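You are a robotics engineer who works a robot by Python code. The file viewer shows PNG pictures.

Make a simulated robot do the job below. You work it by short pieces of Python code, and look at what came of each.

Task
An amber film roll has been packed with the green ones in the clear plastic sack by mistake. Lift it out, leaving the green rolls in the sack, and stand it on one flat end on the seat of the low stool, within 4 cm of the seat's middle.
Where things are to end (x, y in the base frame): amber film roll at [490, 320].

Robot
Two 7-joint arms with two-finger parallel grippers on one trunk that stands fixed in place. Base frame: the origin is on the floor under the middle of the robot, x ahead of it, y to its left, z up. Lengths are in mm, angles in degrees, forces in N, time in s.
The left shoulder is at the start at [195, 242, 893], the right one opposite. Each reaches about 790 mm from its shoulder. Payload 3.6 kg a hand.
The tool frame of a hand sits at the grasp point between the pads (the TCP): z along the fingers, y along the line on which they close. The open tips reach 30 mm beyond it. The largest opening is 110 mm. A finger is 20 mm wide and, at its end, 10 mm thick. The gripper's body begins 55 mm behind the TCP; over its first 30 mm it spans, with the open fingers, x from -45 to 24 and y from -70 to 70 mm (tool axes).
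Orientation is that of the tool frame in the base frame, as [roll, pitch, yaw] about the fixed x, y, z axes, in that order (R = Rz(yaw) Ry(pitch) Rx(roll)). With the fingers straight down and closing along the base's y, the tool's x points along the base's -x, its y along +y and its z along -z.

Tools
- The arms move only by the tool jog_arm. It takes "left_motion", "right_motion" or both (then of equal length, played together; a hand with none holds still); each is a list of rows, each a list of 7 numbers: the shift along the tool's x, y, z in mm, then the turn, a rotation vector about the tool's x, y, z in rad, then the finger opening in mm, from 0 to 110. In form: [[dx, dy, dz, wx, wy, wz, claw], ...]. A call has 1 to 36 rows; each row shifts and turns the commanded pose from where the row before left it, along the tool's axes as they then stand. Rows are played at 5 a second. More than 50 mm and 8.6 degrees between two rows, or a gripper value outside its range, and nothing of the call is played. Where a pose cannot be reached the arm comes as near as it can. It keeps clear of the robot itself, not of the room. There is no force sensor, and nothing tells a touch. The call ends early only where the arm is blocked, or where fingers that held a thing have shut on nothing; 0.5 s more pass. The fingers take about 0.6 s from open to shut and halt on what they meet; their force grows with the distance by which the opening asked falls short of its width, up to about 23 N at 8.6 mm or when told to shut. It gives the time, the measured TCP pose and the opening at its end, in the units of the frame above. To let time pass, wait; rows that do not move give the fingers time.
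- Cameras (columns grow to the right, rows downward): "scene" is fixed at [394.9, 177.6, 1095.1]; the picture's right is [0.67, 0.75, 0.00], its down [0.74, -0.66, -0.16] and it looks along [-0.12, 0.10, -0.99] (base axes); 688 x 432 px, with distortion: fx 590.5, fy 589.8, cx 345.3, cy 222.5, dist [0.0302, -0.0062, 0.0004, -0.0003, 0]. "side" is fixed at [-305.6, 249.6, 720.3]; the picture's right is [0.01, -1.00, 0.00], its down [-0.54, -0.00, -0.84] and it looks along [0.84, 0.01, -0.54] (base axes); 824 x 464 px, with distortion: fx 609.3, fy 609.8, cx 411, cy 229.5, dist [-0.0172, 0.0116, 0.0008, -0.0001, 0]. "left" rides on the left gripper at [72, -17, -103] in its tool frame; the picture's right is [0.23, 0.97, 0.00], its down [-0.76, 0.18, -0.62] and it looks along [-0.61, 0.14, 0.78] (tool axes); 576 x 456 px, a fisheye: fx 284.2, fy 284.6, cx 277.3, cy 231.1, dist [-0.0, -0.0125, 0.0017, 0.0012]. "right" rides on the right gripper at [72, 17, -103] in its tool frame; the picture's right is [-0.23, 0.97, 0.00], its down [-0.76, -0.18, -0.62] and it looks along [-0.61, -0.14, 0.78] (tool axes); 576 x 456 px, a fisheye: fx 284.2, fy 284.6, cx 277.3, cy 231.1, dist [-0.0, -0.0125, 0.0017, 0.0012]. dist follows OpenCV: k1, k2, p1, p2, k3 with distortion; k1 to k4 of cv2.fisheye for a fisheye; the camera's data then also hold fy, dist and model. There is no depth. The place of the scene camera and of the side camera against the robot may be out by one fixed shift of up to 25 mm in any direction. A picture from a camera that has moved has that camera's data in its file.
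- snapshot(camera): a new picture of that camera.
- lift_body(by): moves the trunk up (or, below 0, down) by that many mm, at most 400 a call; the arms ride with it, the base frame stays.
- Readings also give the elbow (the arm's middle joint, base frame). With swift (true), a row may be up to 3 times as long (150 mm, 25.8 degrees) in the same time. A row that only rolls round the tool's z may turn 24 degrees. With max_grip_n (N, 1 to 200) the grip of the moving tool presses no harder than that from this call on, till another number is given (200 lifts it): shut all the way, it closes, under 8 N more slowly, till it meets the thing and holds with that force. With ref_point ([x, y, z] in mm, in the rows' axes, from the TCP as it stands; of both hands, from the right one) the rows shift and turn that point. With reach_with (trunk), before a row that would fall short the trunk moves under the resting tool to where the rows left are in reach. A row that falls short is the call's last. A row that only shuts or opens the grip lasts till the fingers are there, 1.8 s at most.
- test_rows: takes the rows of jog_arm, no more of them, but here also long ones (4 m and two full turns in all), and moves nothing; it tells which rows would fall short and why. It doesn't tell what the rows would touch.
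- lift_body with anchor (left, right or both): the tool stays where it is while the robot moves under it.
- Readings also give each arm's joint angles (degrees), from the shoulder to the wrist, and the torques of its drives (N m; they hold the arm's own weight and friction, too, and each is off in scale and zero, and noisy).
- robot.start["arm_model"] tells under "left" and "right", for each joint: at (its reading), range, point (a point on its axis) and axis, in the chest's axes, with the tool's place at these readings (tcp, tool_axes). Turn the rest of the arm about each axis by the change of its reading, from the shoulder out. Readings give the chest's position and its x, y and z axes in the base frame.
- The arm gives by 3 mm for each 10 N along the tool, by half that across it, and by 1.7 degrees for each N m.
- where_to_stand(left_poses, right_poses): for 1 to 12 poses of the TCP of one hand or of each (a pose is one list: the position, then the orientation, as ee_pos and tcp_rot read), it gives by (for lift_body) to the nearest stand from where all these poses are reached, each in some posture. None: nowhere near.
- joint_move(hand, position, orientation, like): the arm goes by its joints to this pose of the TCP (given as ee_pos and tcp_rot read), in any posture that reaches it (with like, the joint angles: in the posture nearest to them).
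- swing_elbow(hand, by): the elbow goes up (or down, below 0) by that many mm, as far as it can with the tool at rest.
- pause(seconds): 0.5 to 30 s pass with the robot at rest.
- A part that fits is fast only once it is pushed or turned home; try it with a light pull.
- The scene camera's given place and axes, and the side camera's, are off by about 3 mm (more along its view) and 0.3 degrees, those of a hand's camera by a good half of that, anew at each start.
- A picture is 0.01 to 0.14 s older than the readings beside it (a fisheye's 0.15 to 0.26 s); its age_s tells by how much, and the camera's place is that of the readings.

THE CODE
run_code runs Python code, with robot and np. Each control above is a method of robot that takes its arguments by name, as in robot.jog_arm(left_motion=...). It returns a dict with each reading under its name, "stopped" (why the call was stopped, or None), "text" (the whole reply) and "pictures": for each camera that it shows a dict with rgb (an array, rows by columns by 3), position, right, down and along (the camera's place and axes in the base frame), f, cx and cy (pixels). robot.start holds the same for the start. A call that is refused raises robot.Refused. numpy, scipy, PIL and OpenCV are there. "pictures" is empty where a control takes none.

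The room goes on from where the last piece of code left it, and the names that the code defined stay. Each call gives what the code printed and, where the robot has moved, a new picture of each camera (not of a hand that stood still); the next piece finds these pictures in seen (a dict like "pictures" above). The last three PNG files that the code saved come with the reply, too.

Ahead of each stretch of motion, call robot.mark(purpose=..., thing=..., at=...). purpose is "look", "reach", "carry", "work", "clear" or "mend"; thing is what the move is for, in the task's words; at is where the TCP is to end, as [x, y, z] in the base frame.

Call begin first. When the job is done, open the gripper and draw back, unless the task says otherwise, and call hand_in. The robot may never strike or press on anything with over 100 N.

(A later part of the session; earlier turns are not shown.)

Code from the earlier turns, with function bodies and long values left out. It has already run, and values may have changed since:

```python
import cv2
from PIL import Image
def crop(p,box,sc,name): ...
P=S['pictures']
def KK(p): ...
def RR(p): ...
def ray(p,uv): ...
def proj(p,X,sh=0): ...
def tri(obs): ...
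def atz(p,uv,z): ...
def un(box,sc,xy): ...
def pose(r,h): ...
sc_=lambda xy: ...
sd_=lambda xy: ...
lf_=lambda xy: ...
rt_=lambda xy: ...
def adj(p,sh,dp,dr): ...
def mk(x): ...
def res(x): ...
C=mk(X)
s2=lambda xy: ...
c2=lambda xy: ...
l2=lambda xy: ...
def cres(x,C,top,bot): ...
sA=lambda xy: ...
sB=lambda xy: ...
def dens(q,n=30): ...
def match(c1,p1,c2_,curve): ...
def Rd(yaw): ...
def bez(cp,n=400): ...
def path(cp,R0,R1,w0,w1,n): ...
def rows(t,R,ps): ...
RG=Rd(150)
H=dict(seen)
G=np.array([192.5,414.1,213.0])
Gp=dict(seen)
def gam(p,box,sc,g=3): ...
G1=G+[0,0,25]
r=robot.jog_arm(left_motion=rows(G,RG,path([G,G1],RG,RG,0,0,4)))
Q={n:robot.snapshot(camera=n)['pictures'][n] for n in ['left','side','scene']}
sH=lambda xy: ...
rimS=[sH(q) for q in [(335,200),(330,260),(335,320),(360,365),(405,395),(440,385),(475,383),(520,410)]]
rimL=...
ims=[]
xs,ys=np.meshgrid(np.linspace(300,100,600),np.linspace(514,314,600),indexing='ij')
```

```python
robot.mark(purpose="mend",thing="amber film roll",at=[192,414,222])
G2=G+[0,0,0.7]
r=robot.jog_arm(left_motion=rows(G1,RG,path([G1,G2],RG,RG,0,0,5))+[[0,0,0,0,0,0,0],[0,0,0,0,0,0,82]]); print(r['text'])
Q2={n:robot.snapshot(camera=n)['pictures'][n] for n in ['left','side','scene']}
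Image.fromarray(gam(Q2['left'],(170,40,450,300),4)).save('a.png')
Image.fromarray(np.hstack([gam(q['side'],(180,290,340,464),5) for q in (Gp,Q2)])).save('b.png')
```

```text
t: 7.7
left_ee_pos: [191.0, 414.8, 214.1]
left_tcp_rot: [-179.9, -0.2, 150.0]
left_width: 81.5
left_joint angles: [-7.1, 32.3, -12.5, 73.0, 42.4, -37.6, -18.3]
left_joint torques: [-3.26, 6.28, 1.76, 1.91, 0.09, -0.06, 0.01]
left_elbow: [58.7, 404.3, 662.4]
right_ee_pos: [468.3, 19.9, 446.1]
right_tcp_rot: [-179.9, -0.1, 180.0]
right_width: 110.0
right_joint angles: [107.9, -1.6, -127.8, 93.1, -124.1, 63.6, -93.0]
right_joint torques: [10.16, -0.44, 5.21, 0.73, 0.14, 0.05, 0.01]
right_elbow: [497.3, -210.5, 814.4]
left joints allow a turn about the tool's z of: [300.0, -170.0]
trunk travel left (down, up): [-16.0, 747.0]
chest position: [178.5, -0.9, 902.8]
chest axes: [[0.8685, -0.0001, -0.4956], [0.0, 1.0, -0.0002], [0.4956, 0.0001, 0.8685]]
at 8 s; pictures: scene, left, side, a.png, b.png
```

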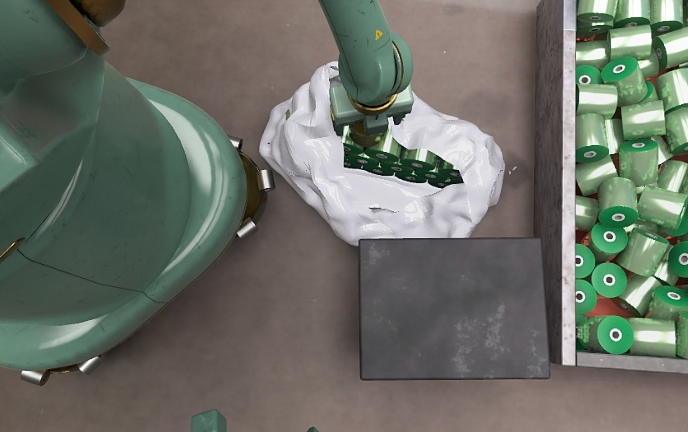

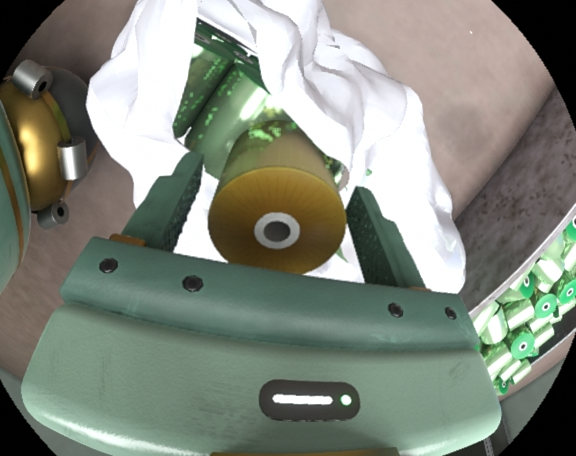

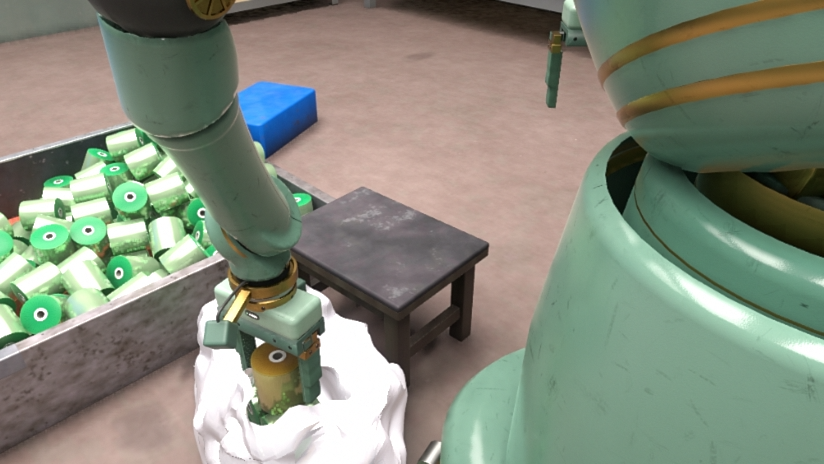

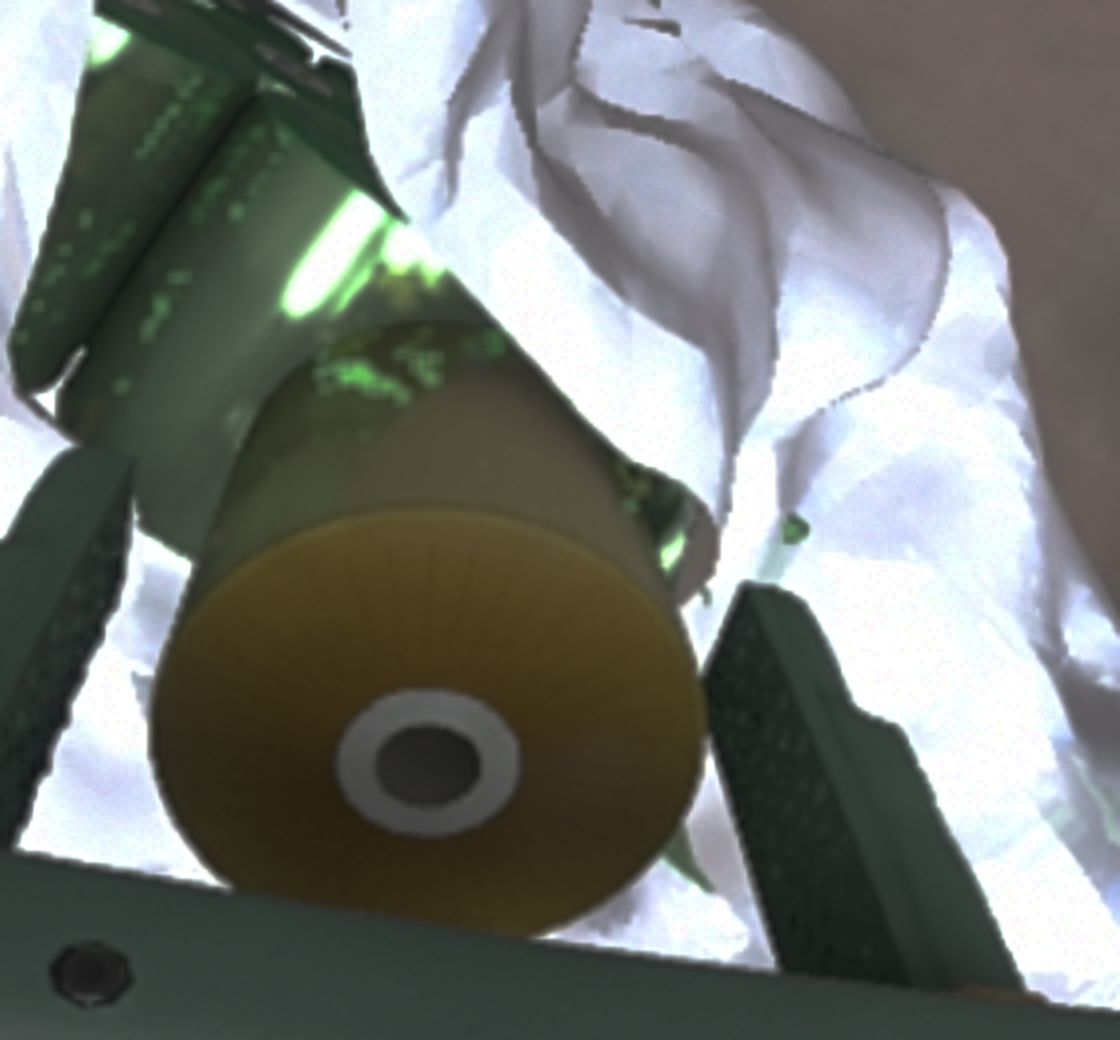

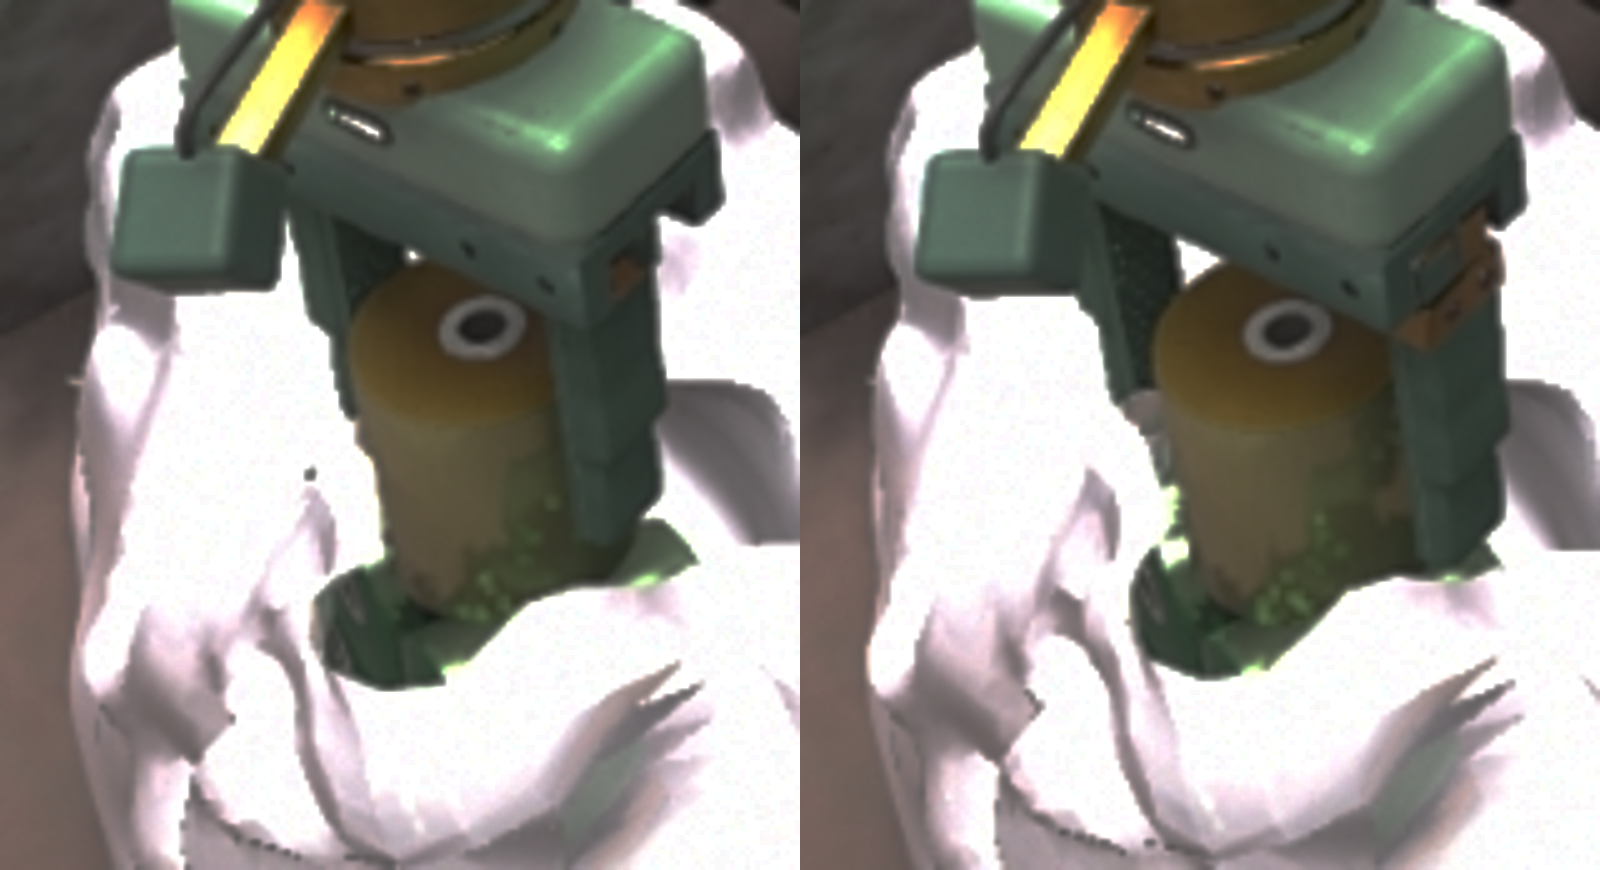

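```python
RG2=Rd(100); G3=np.array([192.5,413.6,221.0])
zs=[220,229,234,235,234,231,227,223,221]; yw=[150,147,140.5,132.2,123.9,115.6,107.6,102,100]
ps=[(np.r_[G2[:2]+(G3-G2)[:2]*(i+1)/9,z],Rd(y),82) for i,(z,y) in enumerate(zip(zs,yw))]
print(robot.test_rows(left_motion=rows(G2,RG,ps))['text'])
r=robot.jog_arm(left_motion=rows(G2,RG,ps)); print(r['text'])
Q3={n:robot.snapshot(camera=n)['pictures'][n] for n in ['left','side','scene']}
Image.fromarray(gam(Q3['left'],(140,40,420,300),4)).save('a.png')
Image.fromarray(np.hstack([gam(q['side'],(180,290,340,464),5) for q in (Q2,Q3)])).save('b.png')
Image.fromarray(np.hstack([gam(q['scene'],(310,50,510,220),4) for q in (H,Q3)])).save('c.png')
```

```text
every row is in reach
t: 9.9
left_ee_pos: [191.7, 414.3, 222.4]
left_tcp_rot: [-180.0, 0.0, 100.0]
left_width: 81.5
left_joint angles: [-3.5, 43.2, -30.2, 75.3, 37.1, -31.4, -48.6]
left_joint torques: [-2.34, 7.3, 1.15, 1.31, 0.13, 0.08, -0.03]
left_elbow: [88.4, 445.3, 677.5]
right_ee_pos: [468.2, 19.9, 446.2]
right_tcp_rot: [-179.9, -0.1, 180.0]
right_width: 110.0
right_joint angles: [107.8, -1.6, -127.8, 93.0, -124.0, 63.6, -93.1]
right_joint torques: [10.56, -0.32, 5.09, 0.57, 0.1, 0.05, -0.05]
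right_elbow: [495.4, -210.8, 811.7]
left joints allow a turn about the tool's z of: [250.0, -210.0]
trunk travel left (down, up): [-16.0, 747.0]
chest position: [178.7, -0.8, 902.8]
chest axes: [[0.869, -0.0001, -0.4949], [0.0, 1.0, -0.0002], [0.4949, 0.0001, 0.869]]
at 10 s; pictures: scene, left, side, a.png, b.png, c.png
```

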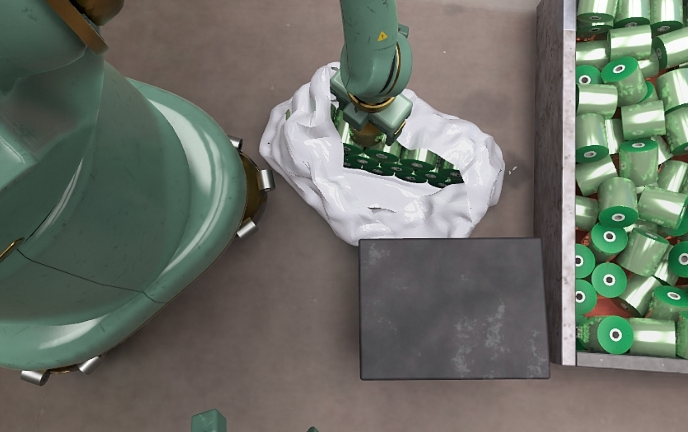

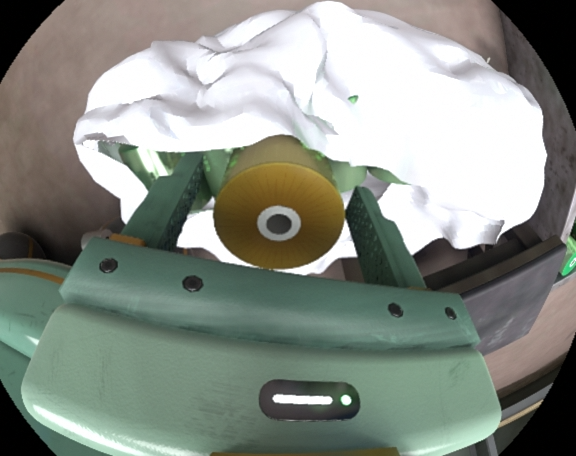

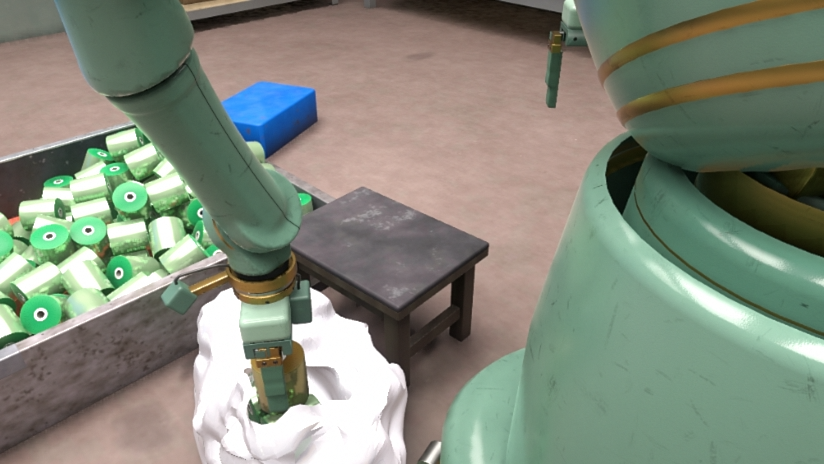

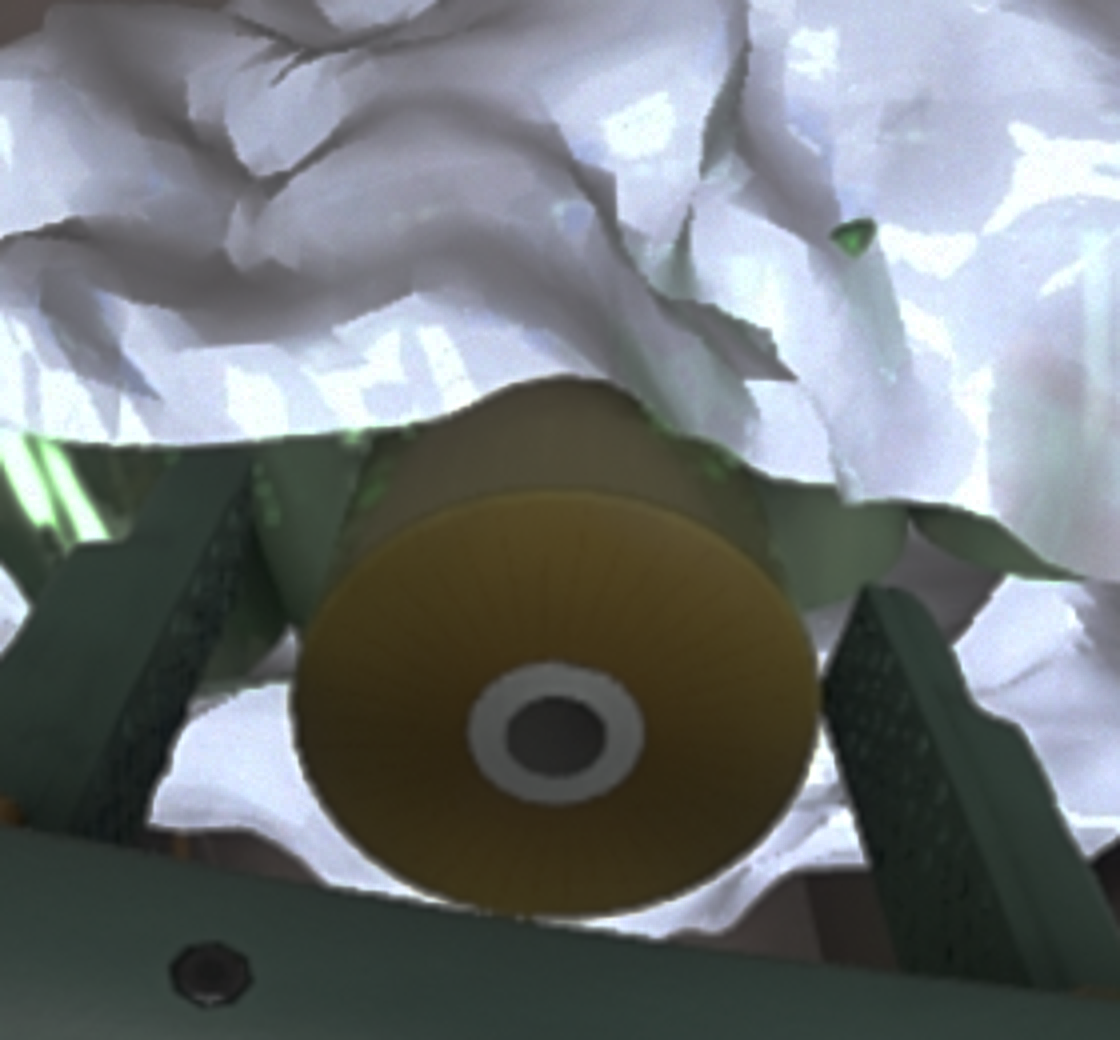

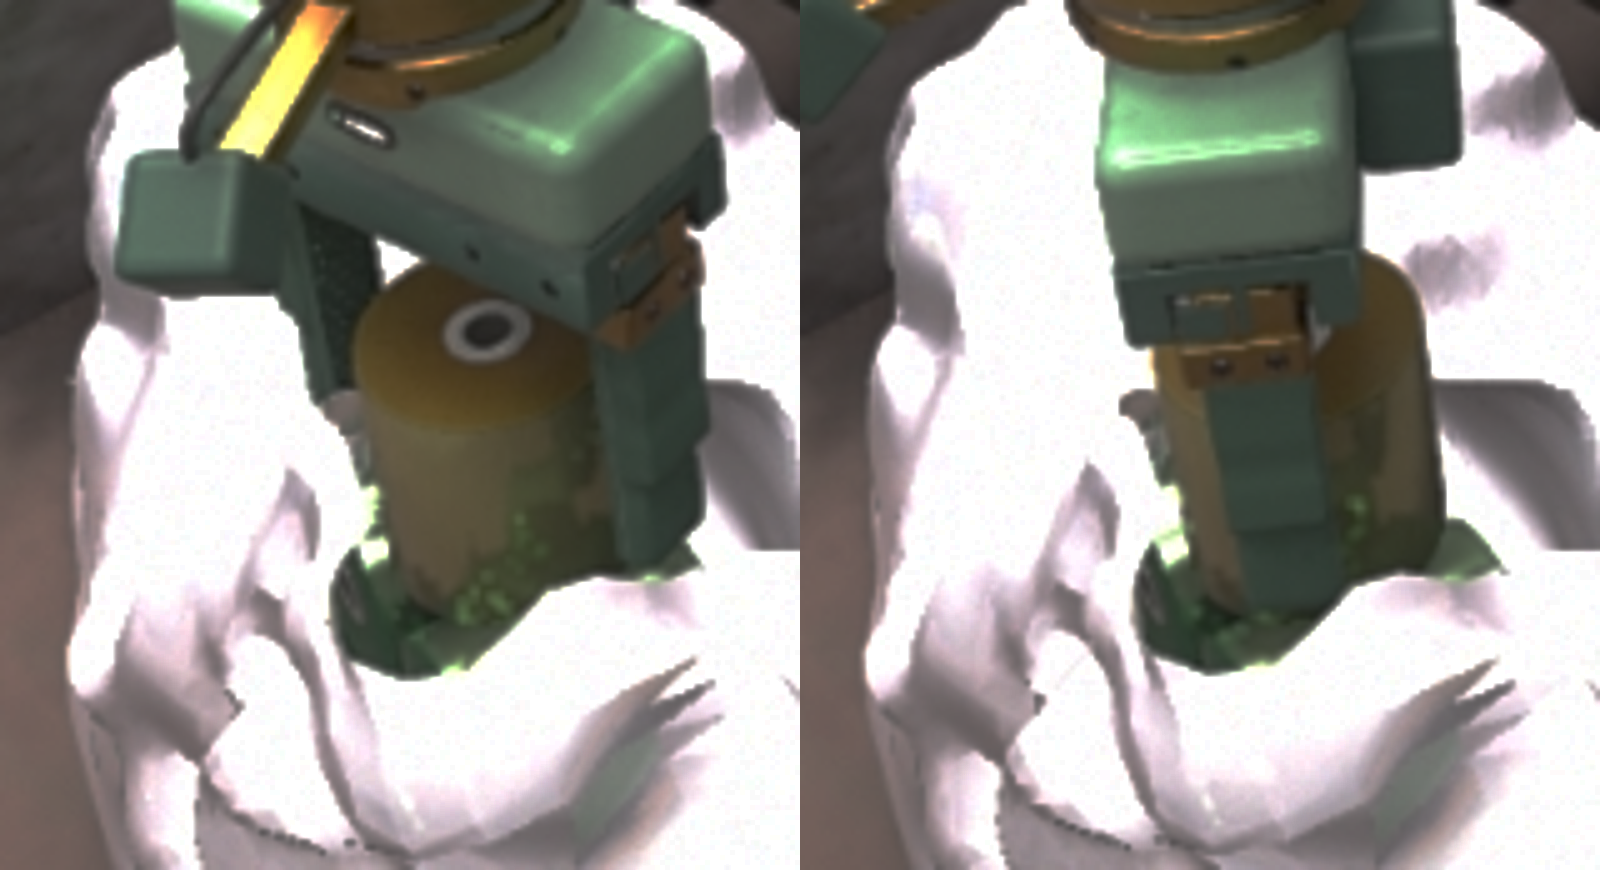

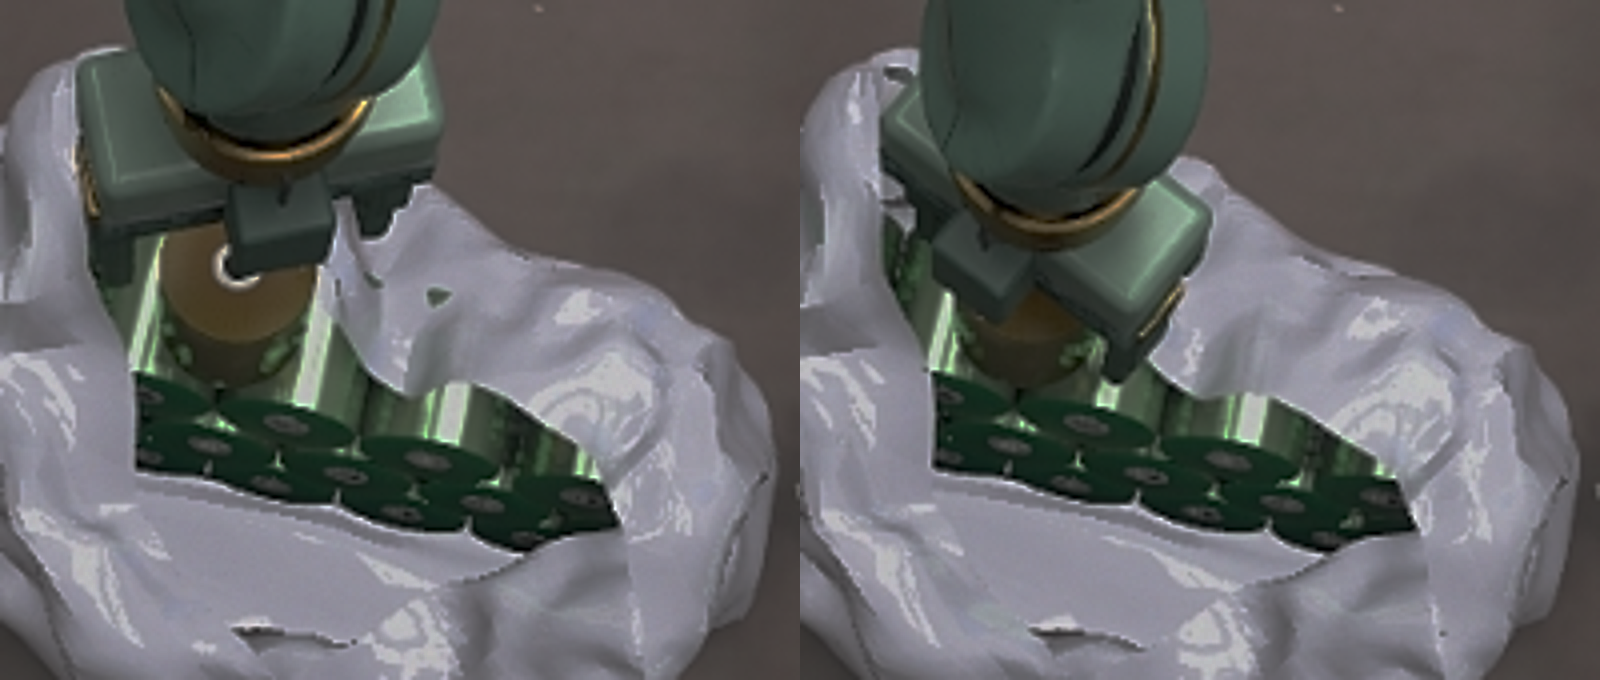

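```python
rg2=robot.jog_arm(left_motion=[[0,0,0,0,0,0,0]]); print(rg2['left_ee_pos'],rg2['left_width'],rg2['stopped'])
robot.mark(purpose="carry",thing="amber film roll",at=[490,319,245])
G4=G3+[0,0,50]
if 54<rg2['left_width']<61:
    r=robot.jog_arm(left_motion=rows(G3,RG2,path([G3,G4],RG2,RG2,0,0,5))); print(r['text'])
    Q4={n:robot.snapshot(camera=n)['pictures'][n] for n in ['left','side','scene']}
    Image.fromarray(gam(Q4['left'],(140,40,420,300),4)).save('a.png')
    Image.fromarray(np.hstack([gam(q['side'],(180,290,340,464),5) for q in (Q3,Q4)])).save('b.png')
```

```text
[190.2, 414.3, 222.1] 59.4 None
t: 12.7
left_ee_pos: [190.8, 413.7, 274.0]
left_tcp_rot: [-179.9, 0.0, 100.0]
left_width: 59.4
left_joint angles: [-13.4, 49.7, -24.0, 91.0, 35.4, -38.1, -39.6]
left_joint torques: [-3.39, 7.13, 2.01, 2.51, -0.04, -0.02, 0.04]
left_elbow: [70.0, 473.5, 721.0]
right_ee_pos: [468.3, 20.0, 446.0]
right_tcp_rot: [-179.9, -0.1, 180.0]
right_width: 110.0
right_joint angles: [107.8, -1.6, -127.8, 93.0, -124.0, 63.6, -93.1]
right_joint torques: [10.65, -0.81, 5.16, 0.55, 0.09, 0.06, -0.01]
right_elbow: [495.4, -210.8, 811.7]
left joints allow a turn about the tool's z of: [240.0, -200.0]
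trunk travel left (down, up): [-16.0, 747.0]
chest position: [178.8, -0.6, 902.7]
chest axes: [[0.8689, -0.0002, -0.495], [0.0, 1.0, -0.0003], [0.495, 0.0003, 0.8689]]
at 13 s; pictures: scene, left, side, a.png, b.png
```

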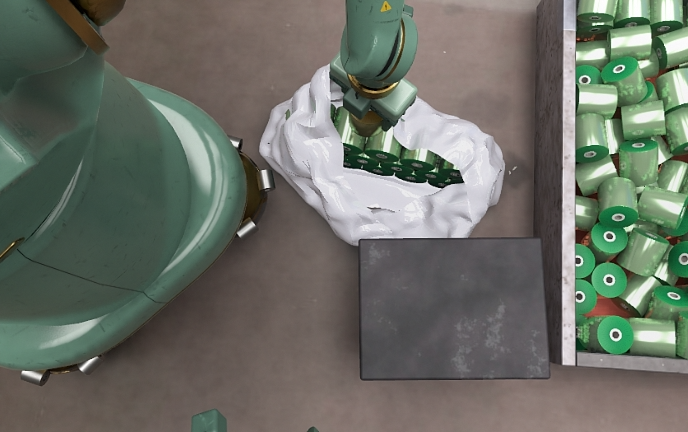

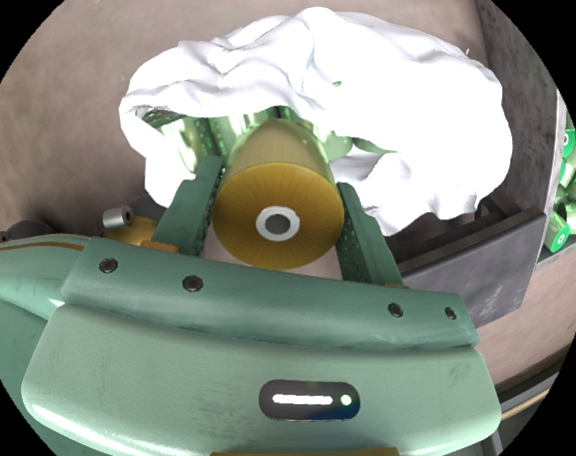

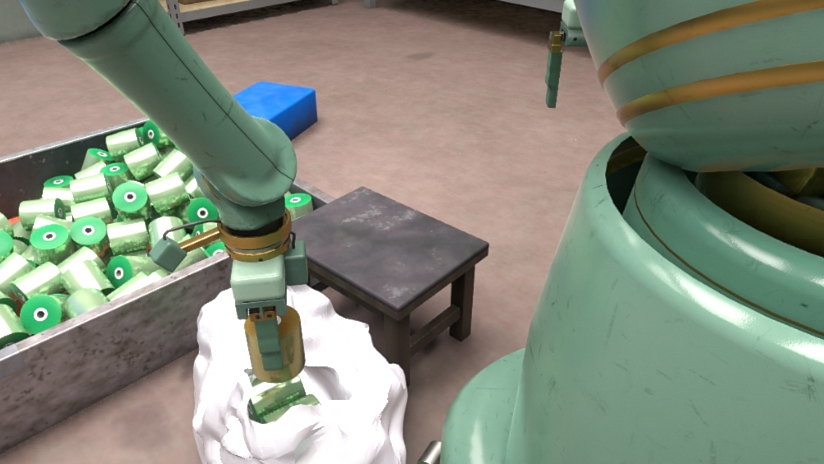

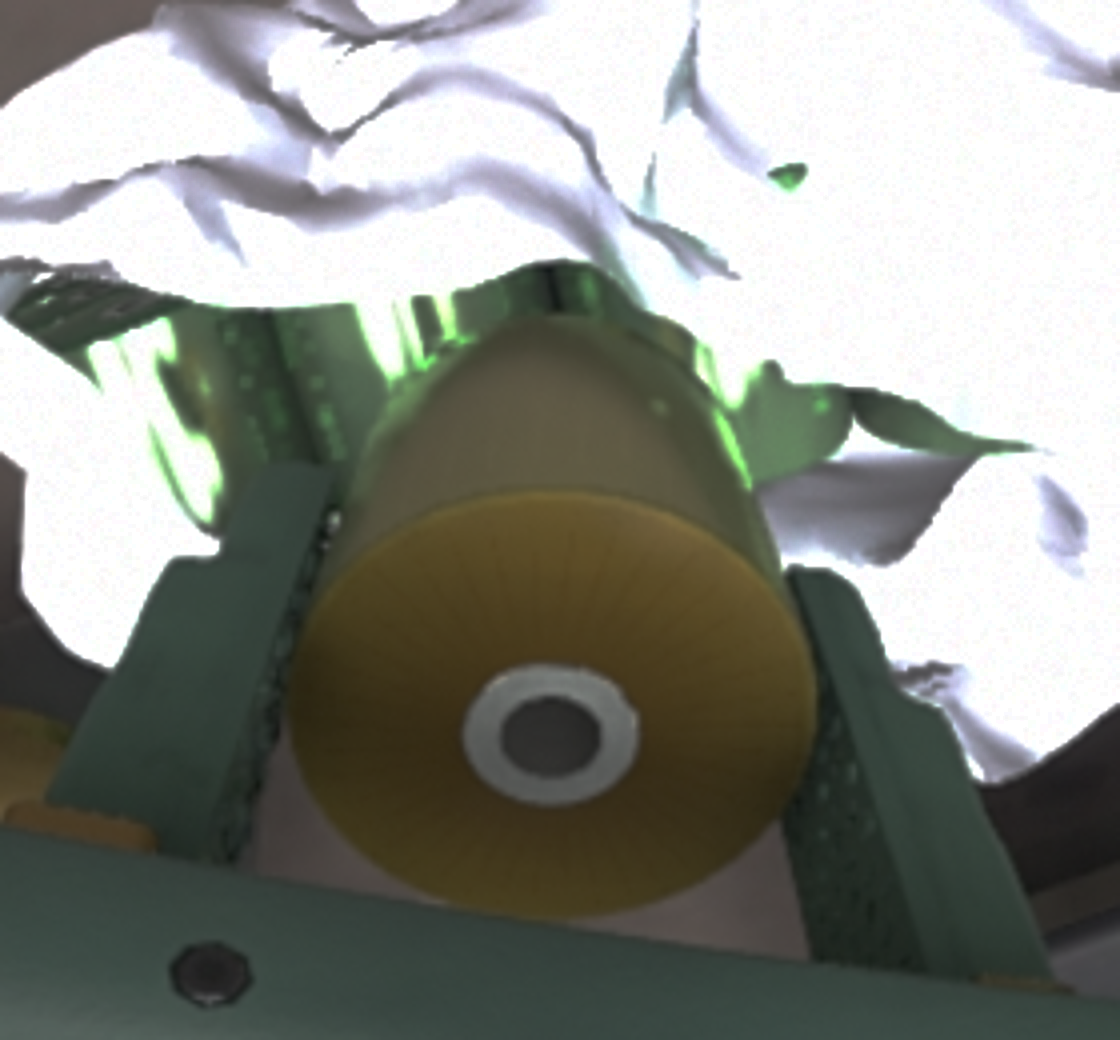

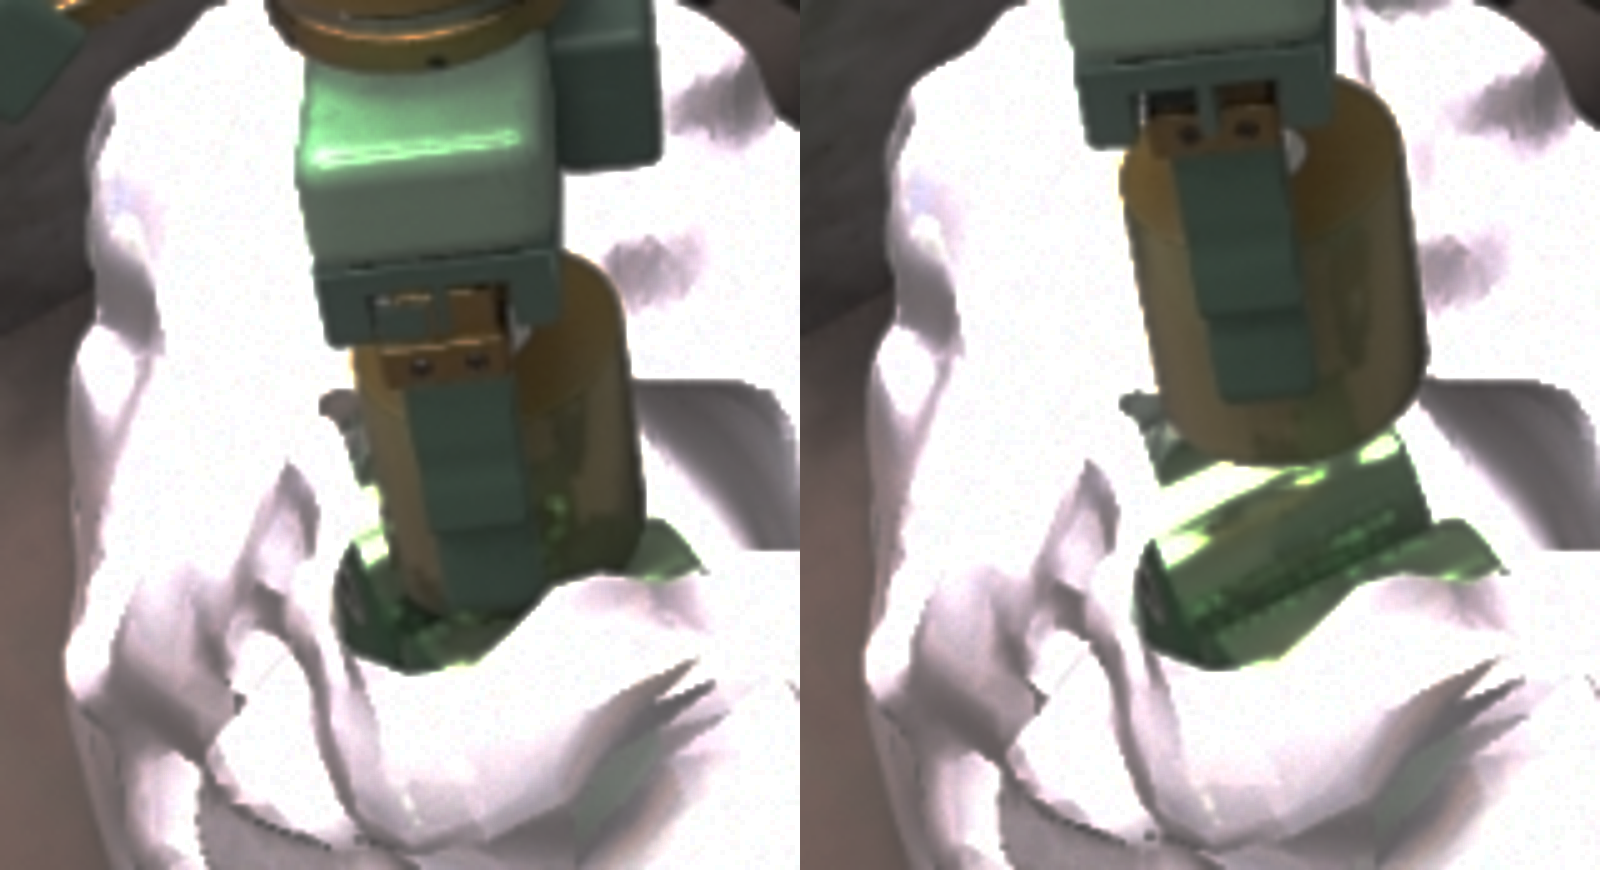

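```python
t4,_=pose(r,'left'); T=np.array([491,318.5,266.])
ps=path([t4,t4+[0,0,95],[340,366,350],T+[0,0,95],T],RG2,RG2,0,0,14)
rw=rows(t4,RG2,ps); print(np.array([p[0] for p in ps]))
tt=robot.test_rows(left_motion=rw+[[0,0,21,0,0,0,0]])['text']; print(tt)
if 'every row' in tt:
    r=robot.jog_arm(left_motion=rw); print(r['text'])
    Q5={n:robot.snapshot(camera=n)['pictures'][n] for n in ['left','side','scene']}
    crop(Q5['side'],(320,150,440,260),9,'a.png')
```

```text
[[190.95 413.65 278.87]
 [193.43 412.86 292.98]
 [204.46 409.34 312.83]
 [228.43 401.7  330.26]
 [261.89 391.05 341.24]
 [300.7  378.71 346.62]
 [341.93 365.63 347.46]
 [383.05 352.6  344.16]
 [421.52 340.43 336.46]
 [454.38 330.05 323.55]
 [477.64 322.71 305.04]
 [488.38 319.32 284.99]
 [490.84 318.55 270.87]
 [491.   318.5  266.  ]]
every row is in reach
t: 15.8
left_ee_pos: [491.8, 319.2, 262.9]
left_tcp_rot: [179.9, 0.1, 99.9]
left_width: 59.4
left_joint angles: [37.6, 28.1, -33.9, 65.6, 52.0, -71.0, -43.6]
left_joint torques: [7.52, 5.3, 3.18, 4.4, -0.02, -0.03, 0.05]
left_elbow: [256.8, 375.3, 616.7]
right_ee_pos: [468.4, 19.9, 446.0]
right_tcp_rot: [-179.9, -0.1, 180.0]
right_width: 110.0
right_joint angles: [107.6, -1.6, -127.9, 92.8, -124.0, 63.5, -93.2]
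right_joint torques: [10.1, -0.16, 5.43, 0.58, 0.14, 0.03, 0.0]
right_elbow: [495.4, -210.8, 811.7]
left joints allow a turn about the tool's z of: [140.0, -330.0]
trunk travel left (down, up): [-16.0, 747.0]
chest position: [179.3, -0.6, 903.6]
chest axes: [[0.8694, -0.0001, -0.4941], [0.0, 1.0, -0.0002], [0.4941, 0.0002, 0.8694]]
at 16 s; pictures: scene, left, side, a.png
```

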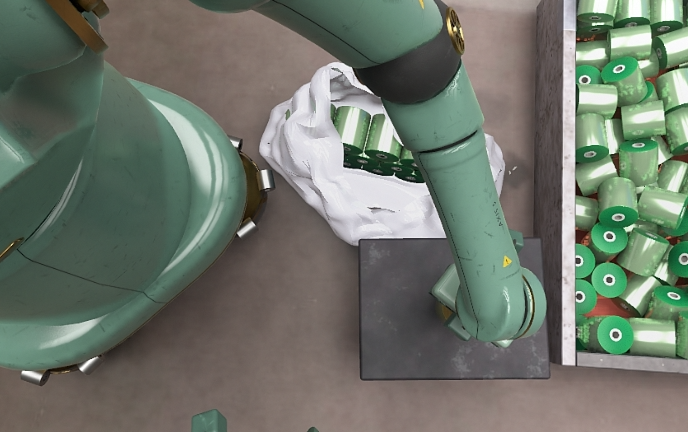

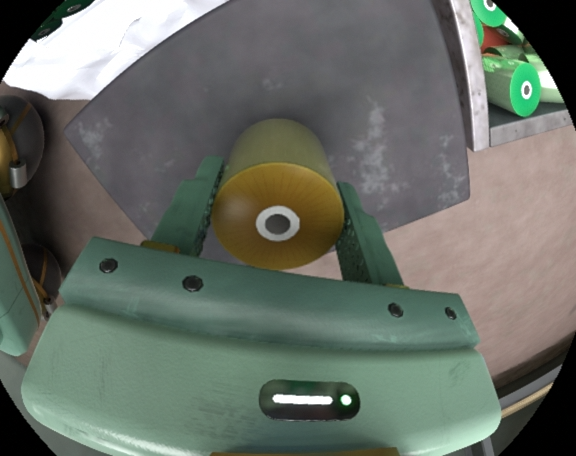

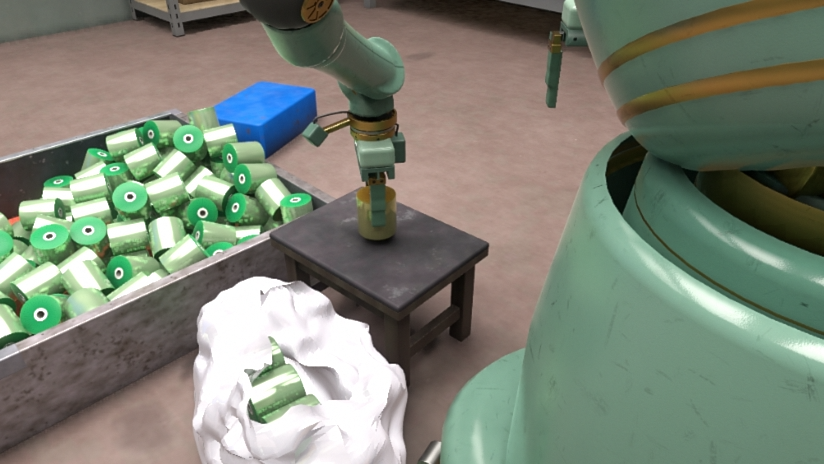

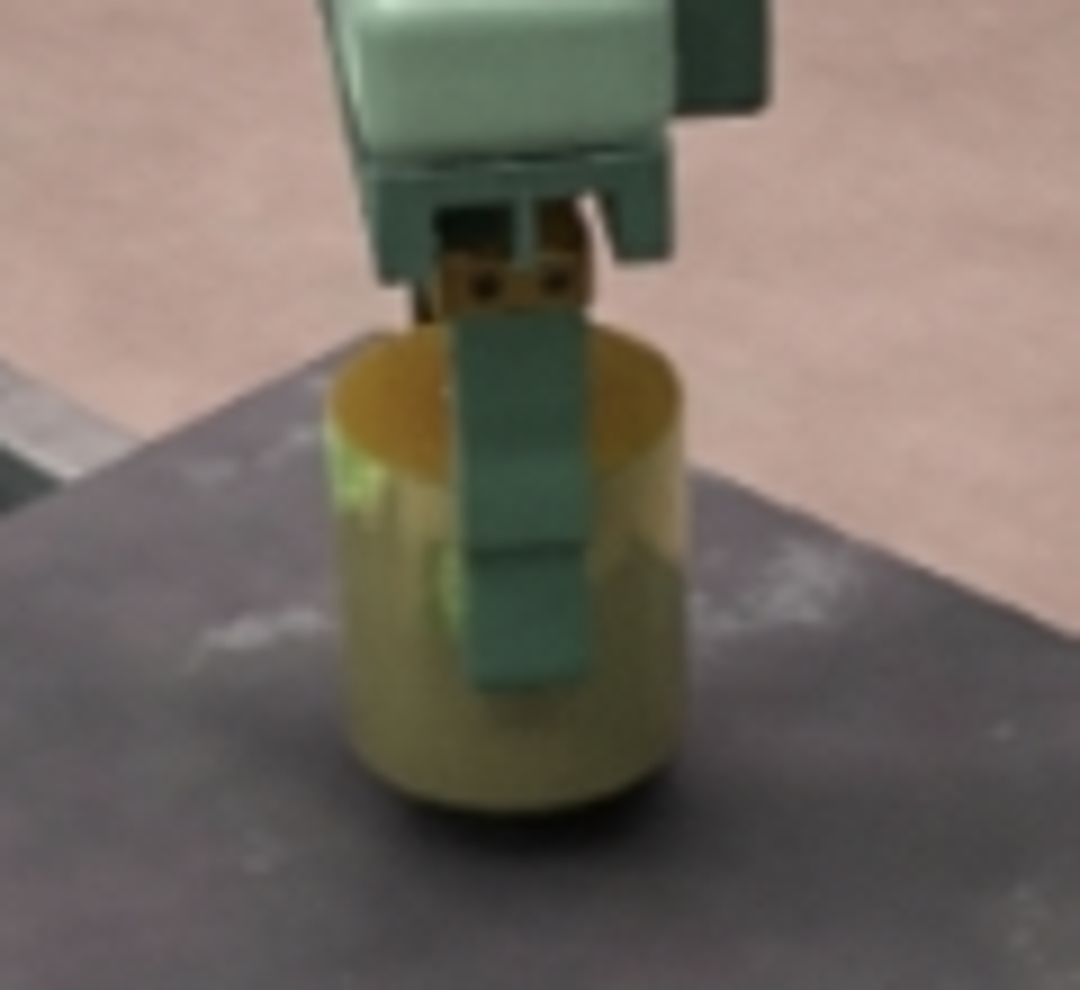

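```python
t5,R5=pose(r,'left')
u=un((320,150),9,(515,812)); d=ray(C['side'],u);o=C['side']['position']; print('bottom front',o+d*((t5[0]-29.5-o[0])/d[0]))
# seat height by texture match: scene(start) vs hand camera now, and side(start)
from scipy.ndimage import gaussian_filter as gf
def patch(cam,im,cx,cy,z,h=28):
    xs,ys=np.meshgrid(np.arange(-h,h+1.)+cx,np.arange(-h,h+1.)+cy)
    u=proj(cam,np.c_[xs.ravel(),ys.ravel(),np.full(xs.size,z)]).reshape(*xs.shape,2).astype(np.float32)
    g=cv2.remap(im.astype(np.float32).mean(2),u[...,0],u[...,1],cv2.INTER_LINEAR); g=gf(g,1.5)-gf(g,7); g-=g.mean(); return g/np.linalg.norm(g)
cc=atz(C['scene'],(493,335),186); print(cc)
zz=np.arange(176,198,.5)
for nm,A,B in [('scene-left',(C['scene'],P['scene']['rgb']),(Q5['left'],Q5['left']['rgb'])),('scene-side',(C['scene'],P['scene']['rgb']),(C['side'],P['side']['rgb'])),('right-left',(C['right'],P['right']['rgb']),(Q5['left'],Q5['left']['rgb']))]:
    s=[(patch(*A,cc[0],cc[1],z)*patch(*B,cc[0],cc[1],z)).sum() for z in zz]; print(nm,zz[np.argmax(s)],max(s))
```

```text
bottom front [462.3  316.55 201.89]
[561.84 334.42 186.  ]
scene-left 184.5 0.7500798
scene-side 188.5 0.96629775
right-left 185.5 0.6109653
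at 16 s; pictures: none, as the robot has not moved
```

```python
r=robot.jog_arm(left_motion=[[0,0,dz,0,0,0,0] for dz in (4,6,4,2.5)]); print(r['text'])
Q6={n:robot.snapshot(camera=n)['pictures'][n] for n in ['left','side']}
crop(Q6['side'],(320,150,440,260),9,'a.png')
```

```text
t: 16.8
left_ee_pos: [492.1, 319.7, 250.2]
left_tcp_rot: [-179.9, 0.1, 99.9]
left_width: 59.4
left_joint angles: [39.1, 26.3, -34.5, 60.3, 51.2, -67.9, -46.3]
left_joint torques: [6.47, 3.76, 2.18, 3.3, -0.02, 0.42, 0.06]
left_elbow: [266.8, 364.1, 618.1]
right_ee_pos: [468.0, 18.6, 445.9]
right_tcp_rot: [180.0, -0.1, 180.0]
right_width: 110.0
right_joint angles: [107.6, -1.6, -127.9, 92.7, -124.0, 63.5, -93.2]
right_joint torques: [9.78, -0.76, 5.16, 0.3, 0.07, -0.04, -0.04]
right_elbow: [495.4, -210.8, 811.7]
left joints allow a turn about the tool's z of: [140.0, -320.0]
trunk travel left (down, up): [-16.0, 747.0]
chest position: [177.8, 0.3, 903.8]
chest axes: [[0.8701, 0.0003, -0.493], [-0.0002, 1.0, 0.0003], [0.493, -0.0002, 0.8701]]
at 17 s; pictures: scene, left, side, a.png
```

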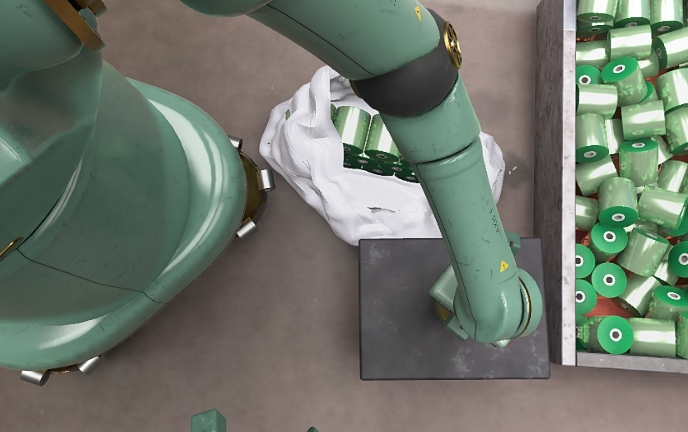

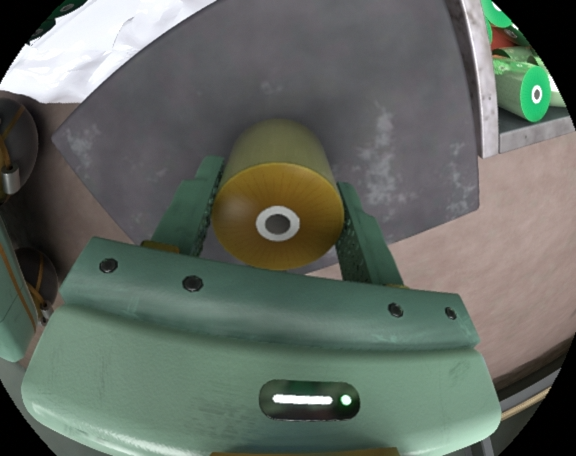

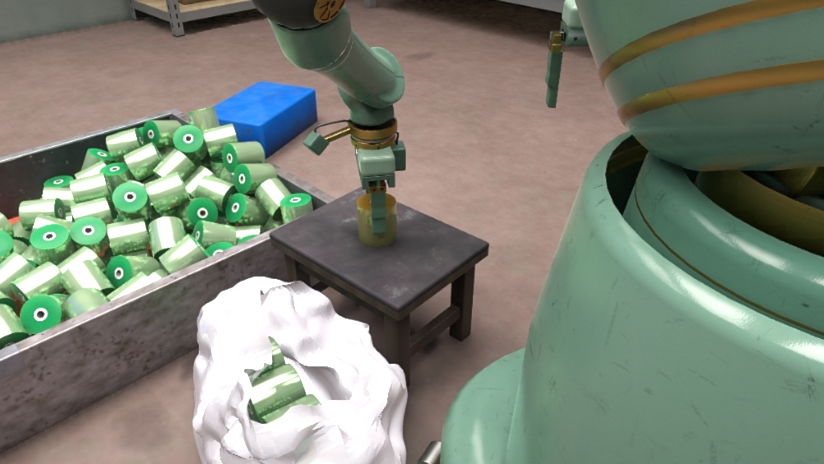

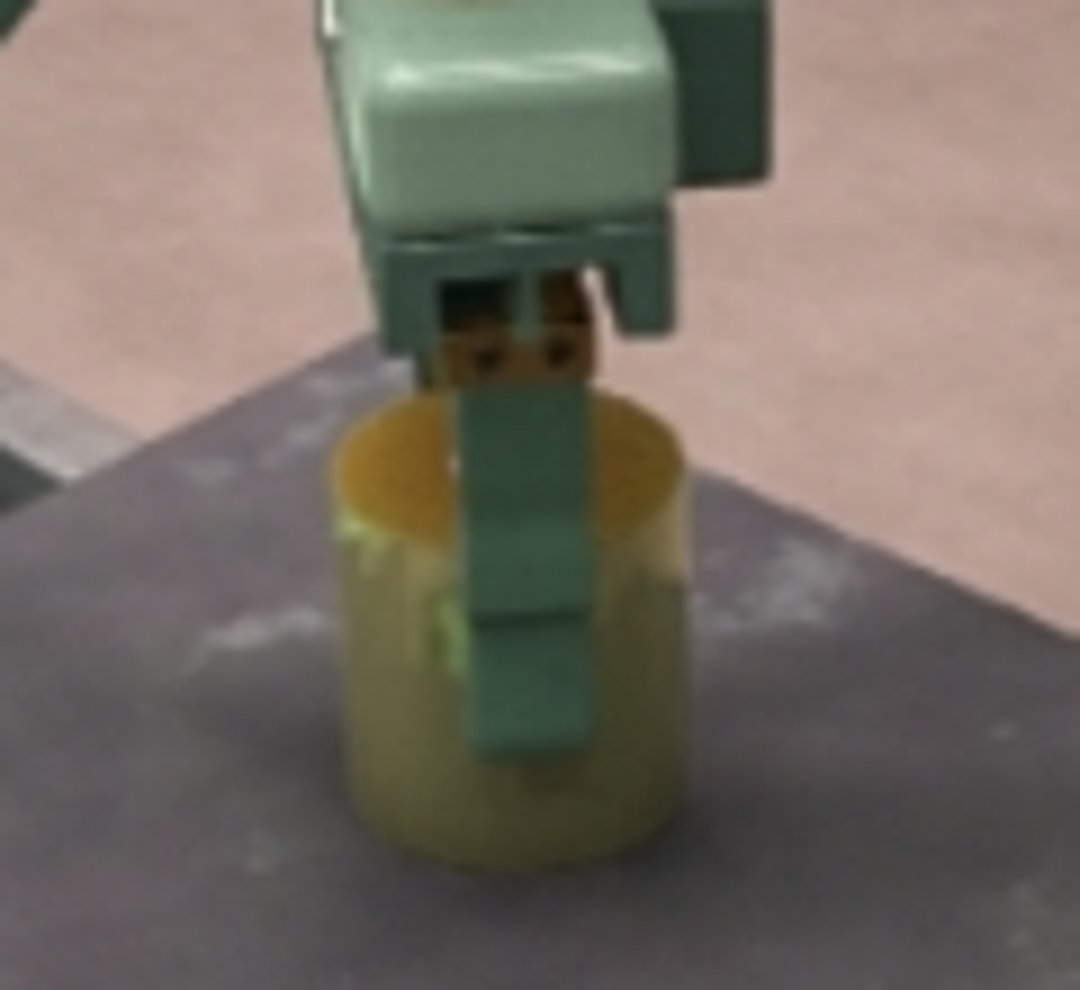

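```python
robot.mark(purpose="clear",thing="amber film roll",at=[492,319,380])
r=robot.jog_arm(left_motion=[[0,0,0,0,0,0,95]]+[[0,0,-dz,0,0,0,w] for dz,w in ((9,100),(24,105),(34,110),(34,110),(24,110),(9,110))]); print(r['text'])
Q7={n:robot.snapshot(camera=n)['pictures'][n] for n in ['left','side','scene']}
crop(Q7['side'],(320,150,440,260),9,'a.png')
Image.fromarray(np.hstack([gam(q['scene'],(250,50,510,250),3) for q in (P,Q7)])).save('c.png')
```

```text
t: 18.8
left_ee_pos: [493.1, 320.3, 381.2]
left_tcp_rot: [179.9, -0.2, 99.9]
left_width: 109.6
left_joint angles: [32.2, 38.4, -27.6, 95.9, 64.6, -96.8, -25.1]
left_joint torques: [6.25, 6.35, 4.19, 4.65, 0.13, -0.11, 0.02]
left_elbow: [232.9, 424.0, 640.7]
right_ee_pos: [468.4, 18.6, 446.0]
right_tcp_rot: [-179.9, -0.1, 180.0]
right_width: 110.0
right_joint angles: [107.7, -1.6, -127.8, 92.9, -124.0, 63.6, -93.2]
right_joint torques: [10.73, -0.89, 4.68, 0.89, 0.05, 0.06, 0.02]
right_elbow: [495.4, -210.8, 811.7]
left joints allow a turn about the tool's z of: [150.0, -240.0]
trunk travel left (down, up): [-16.0, 747.0]
chest position: [179.1, 0.1, 902.5]
chest axes: [[0.8693, -0.0001, -0.4942], [0.0, 1.0, -0.0001], [0.4942, 0.0001, 0.8693]]
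at 19 s; pictures: scene, left, side, a.png, c.png
```

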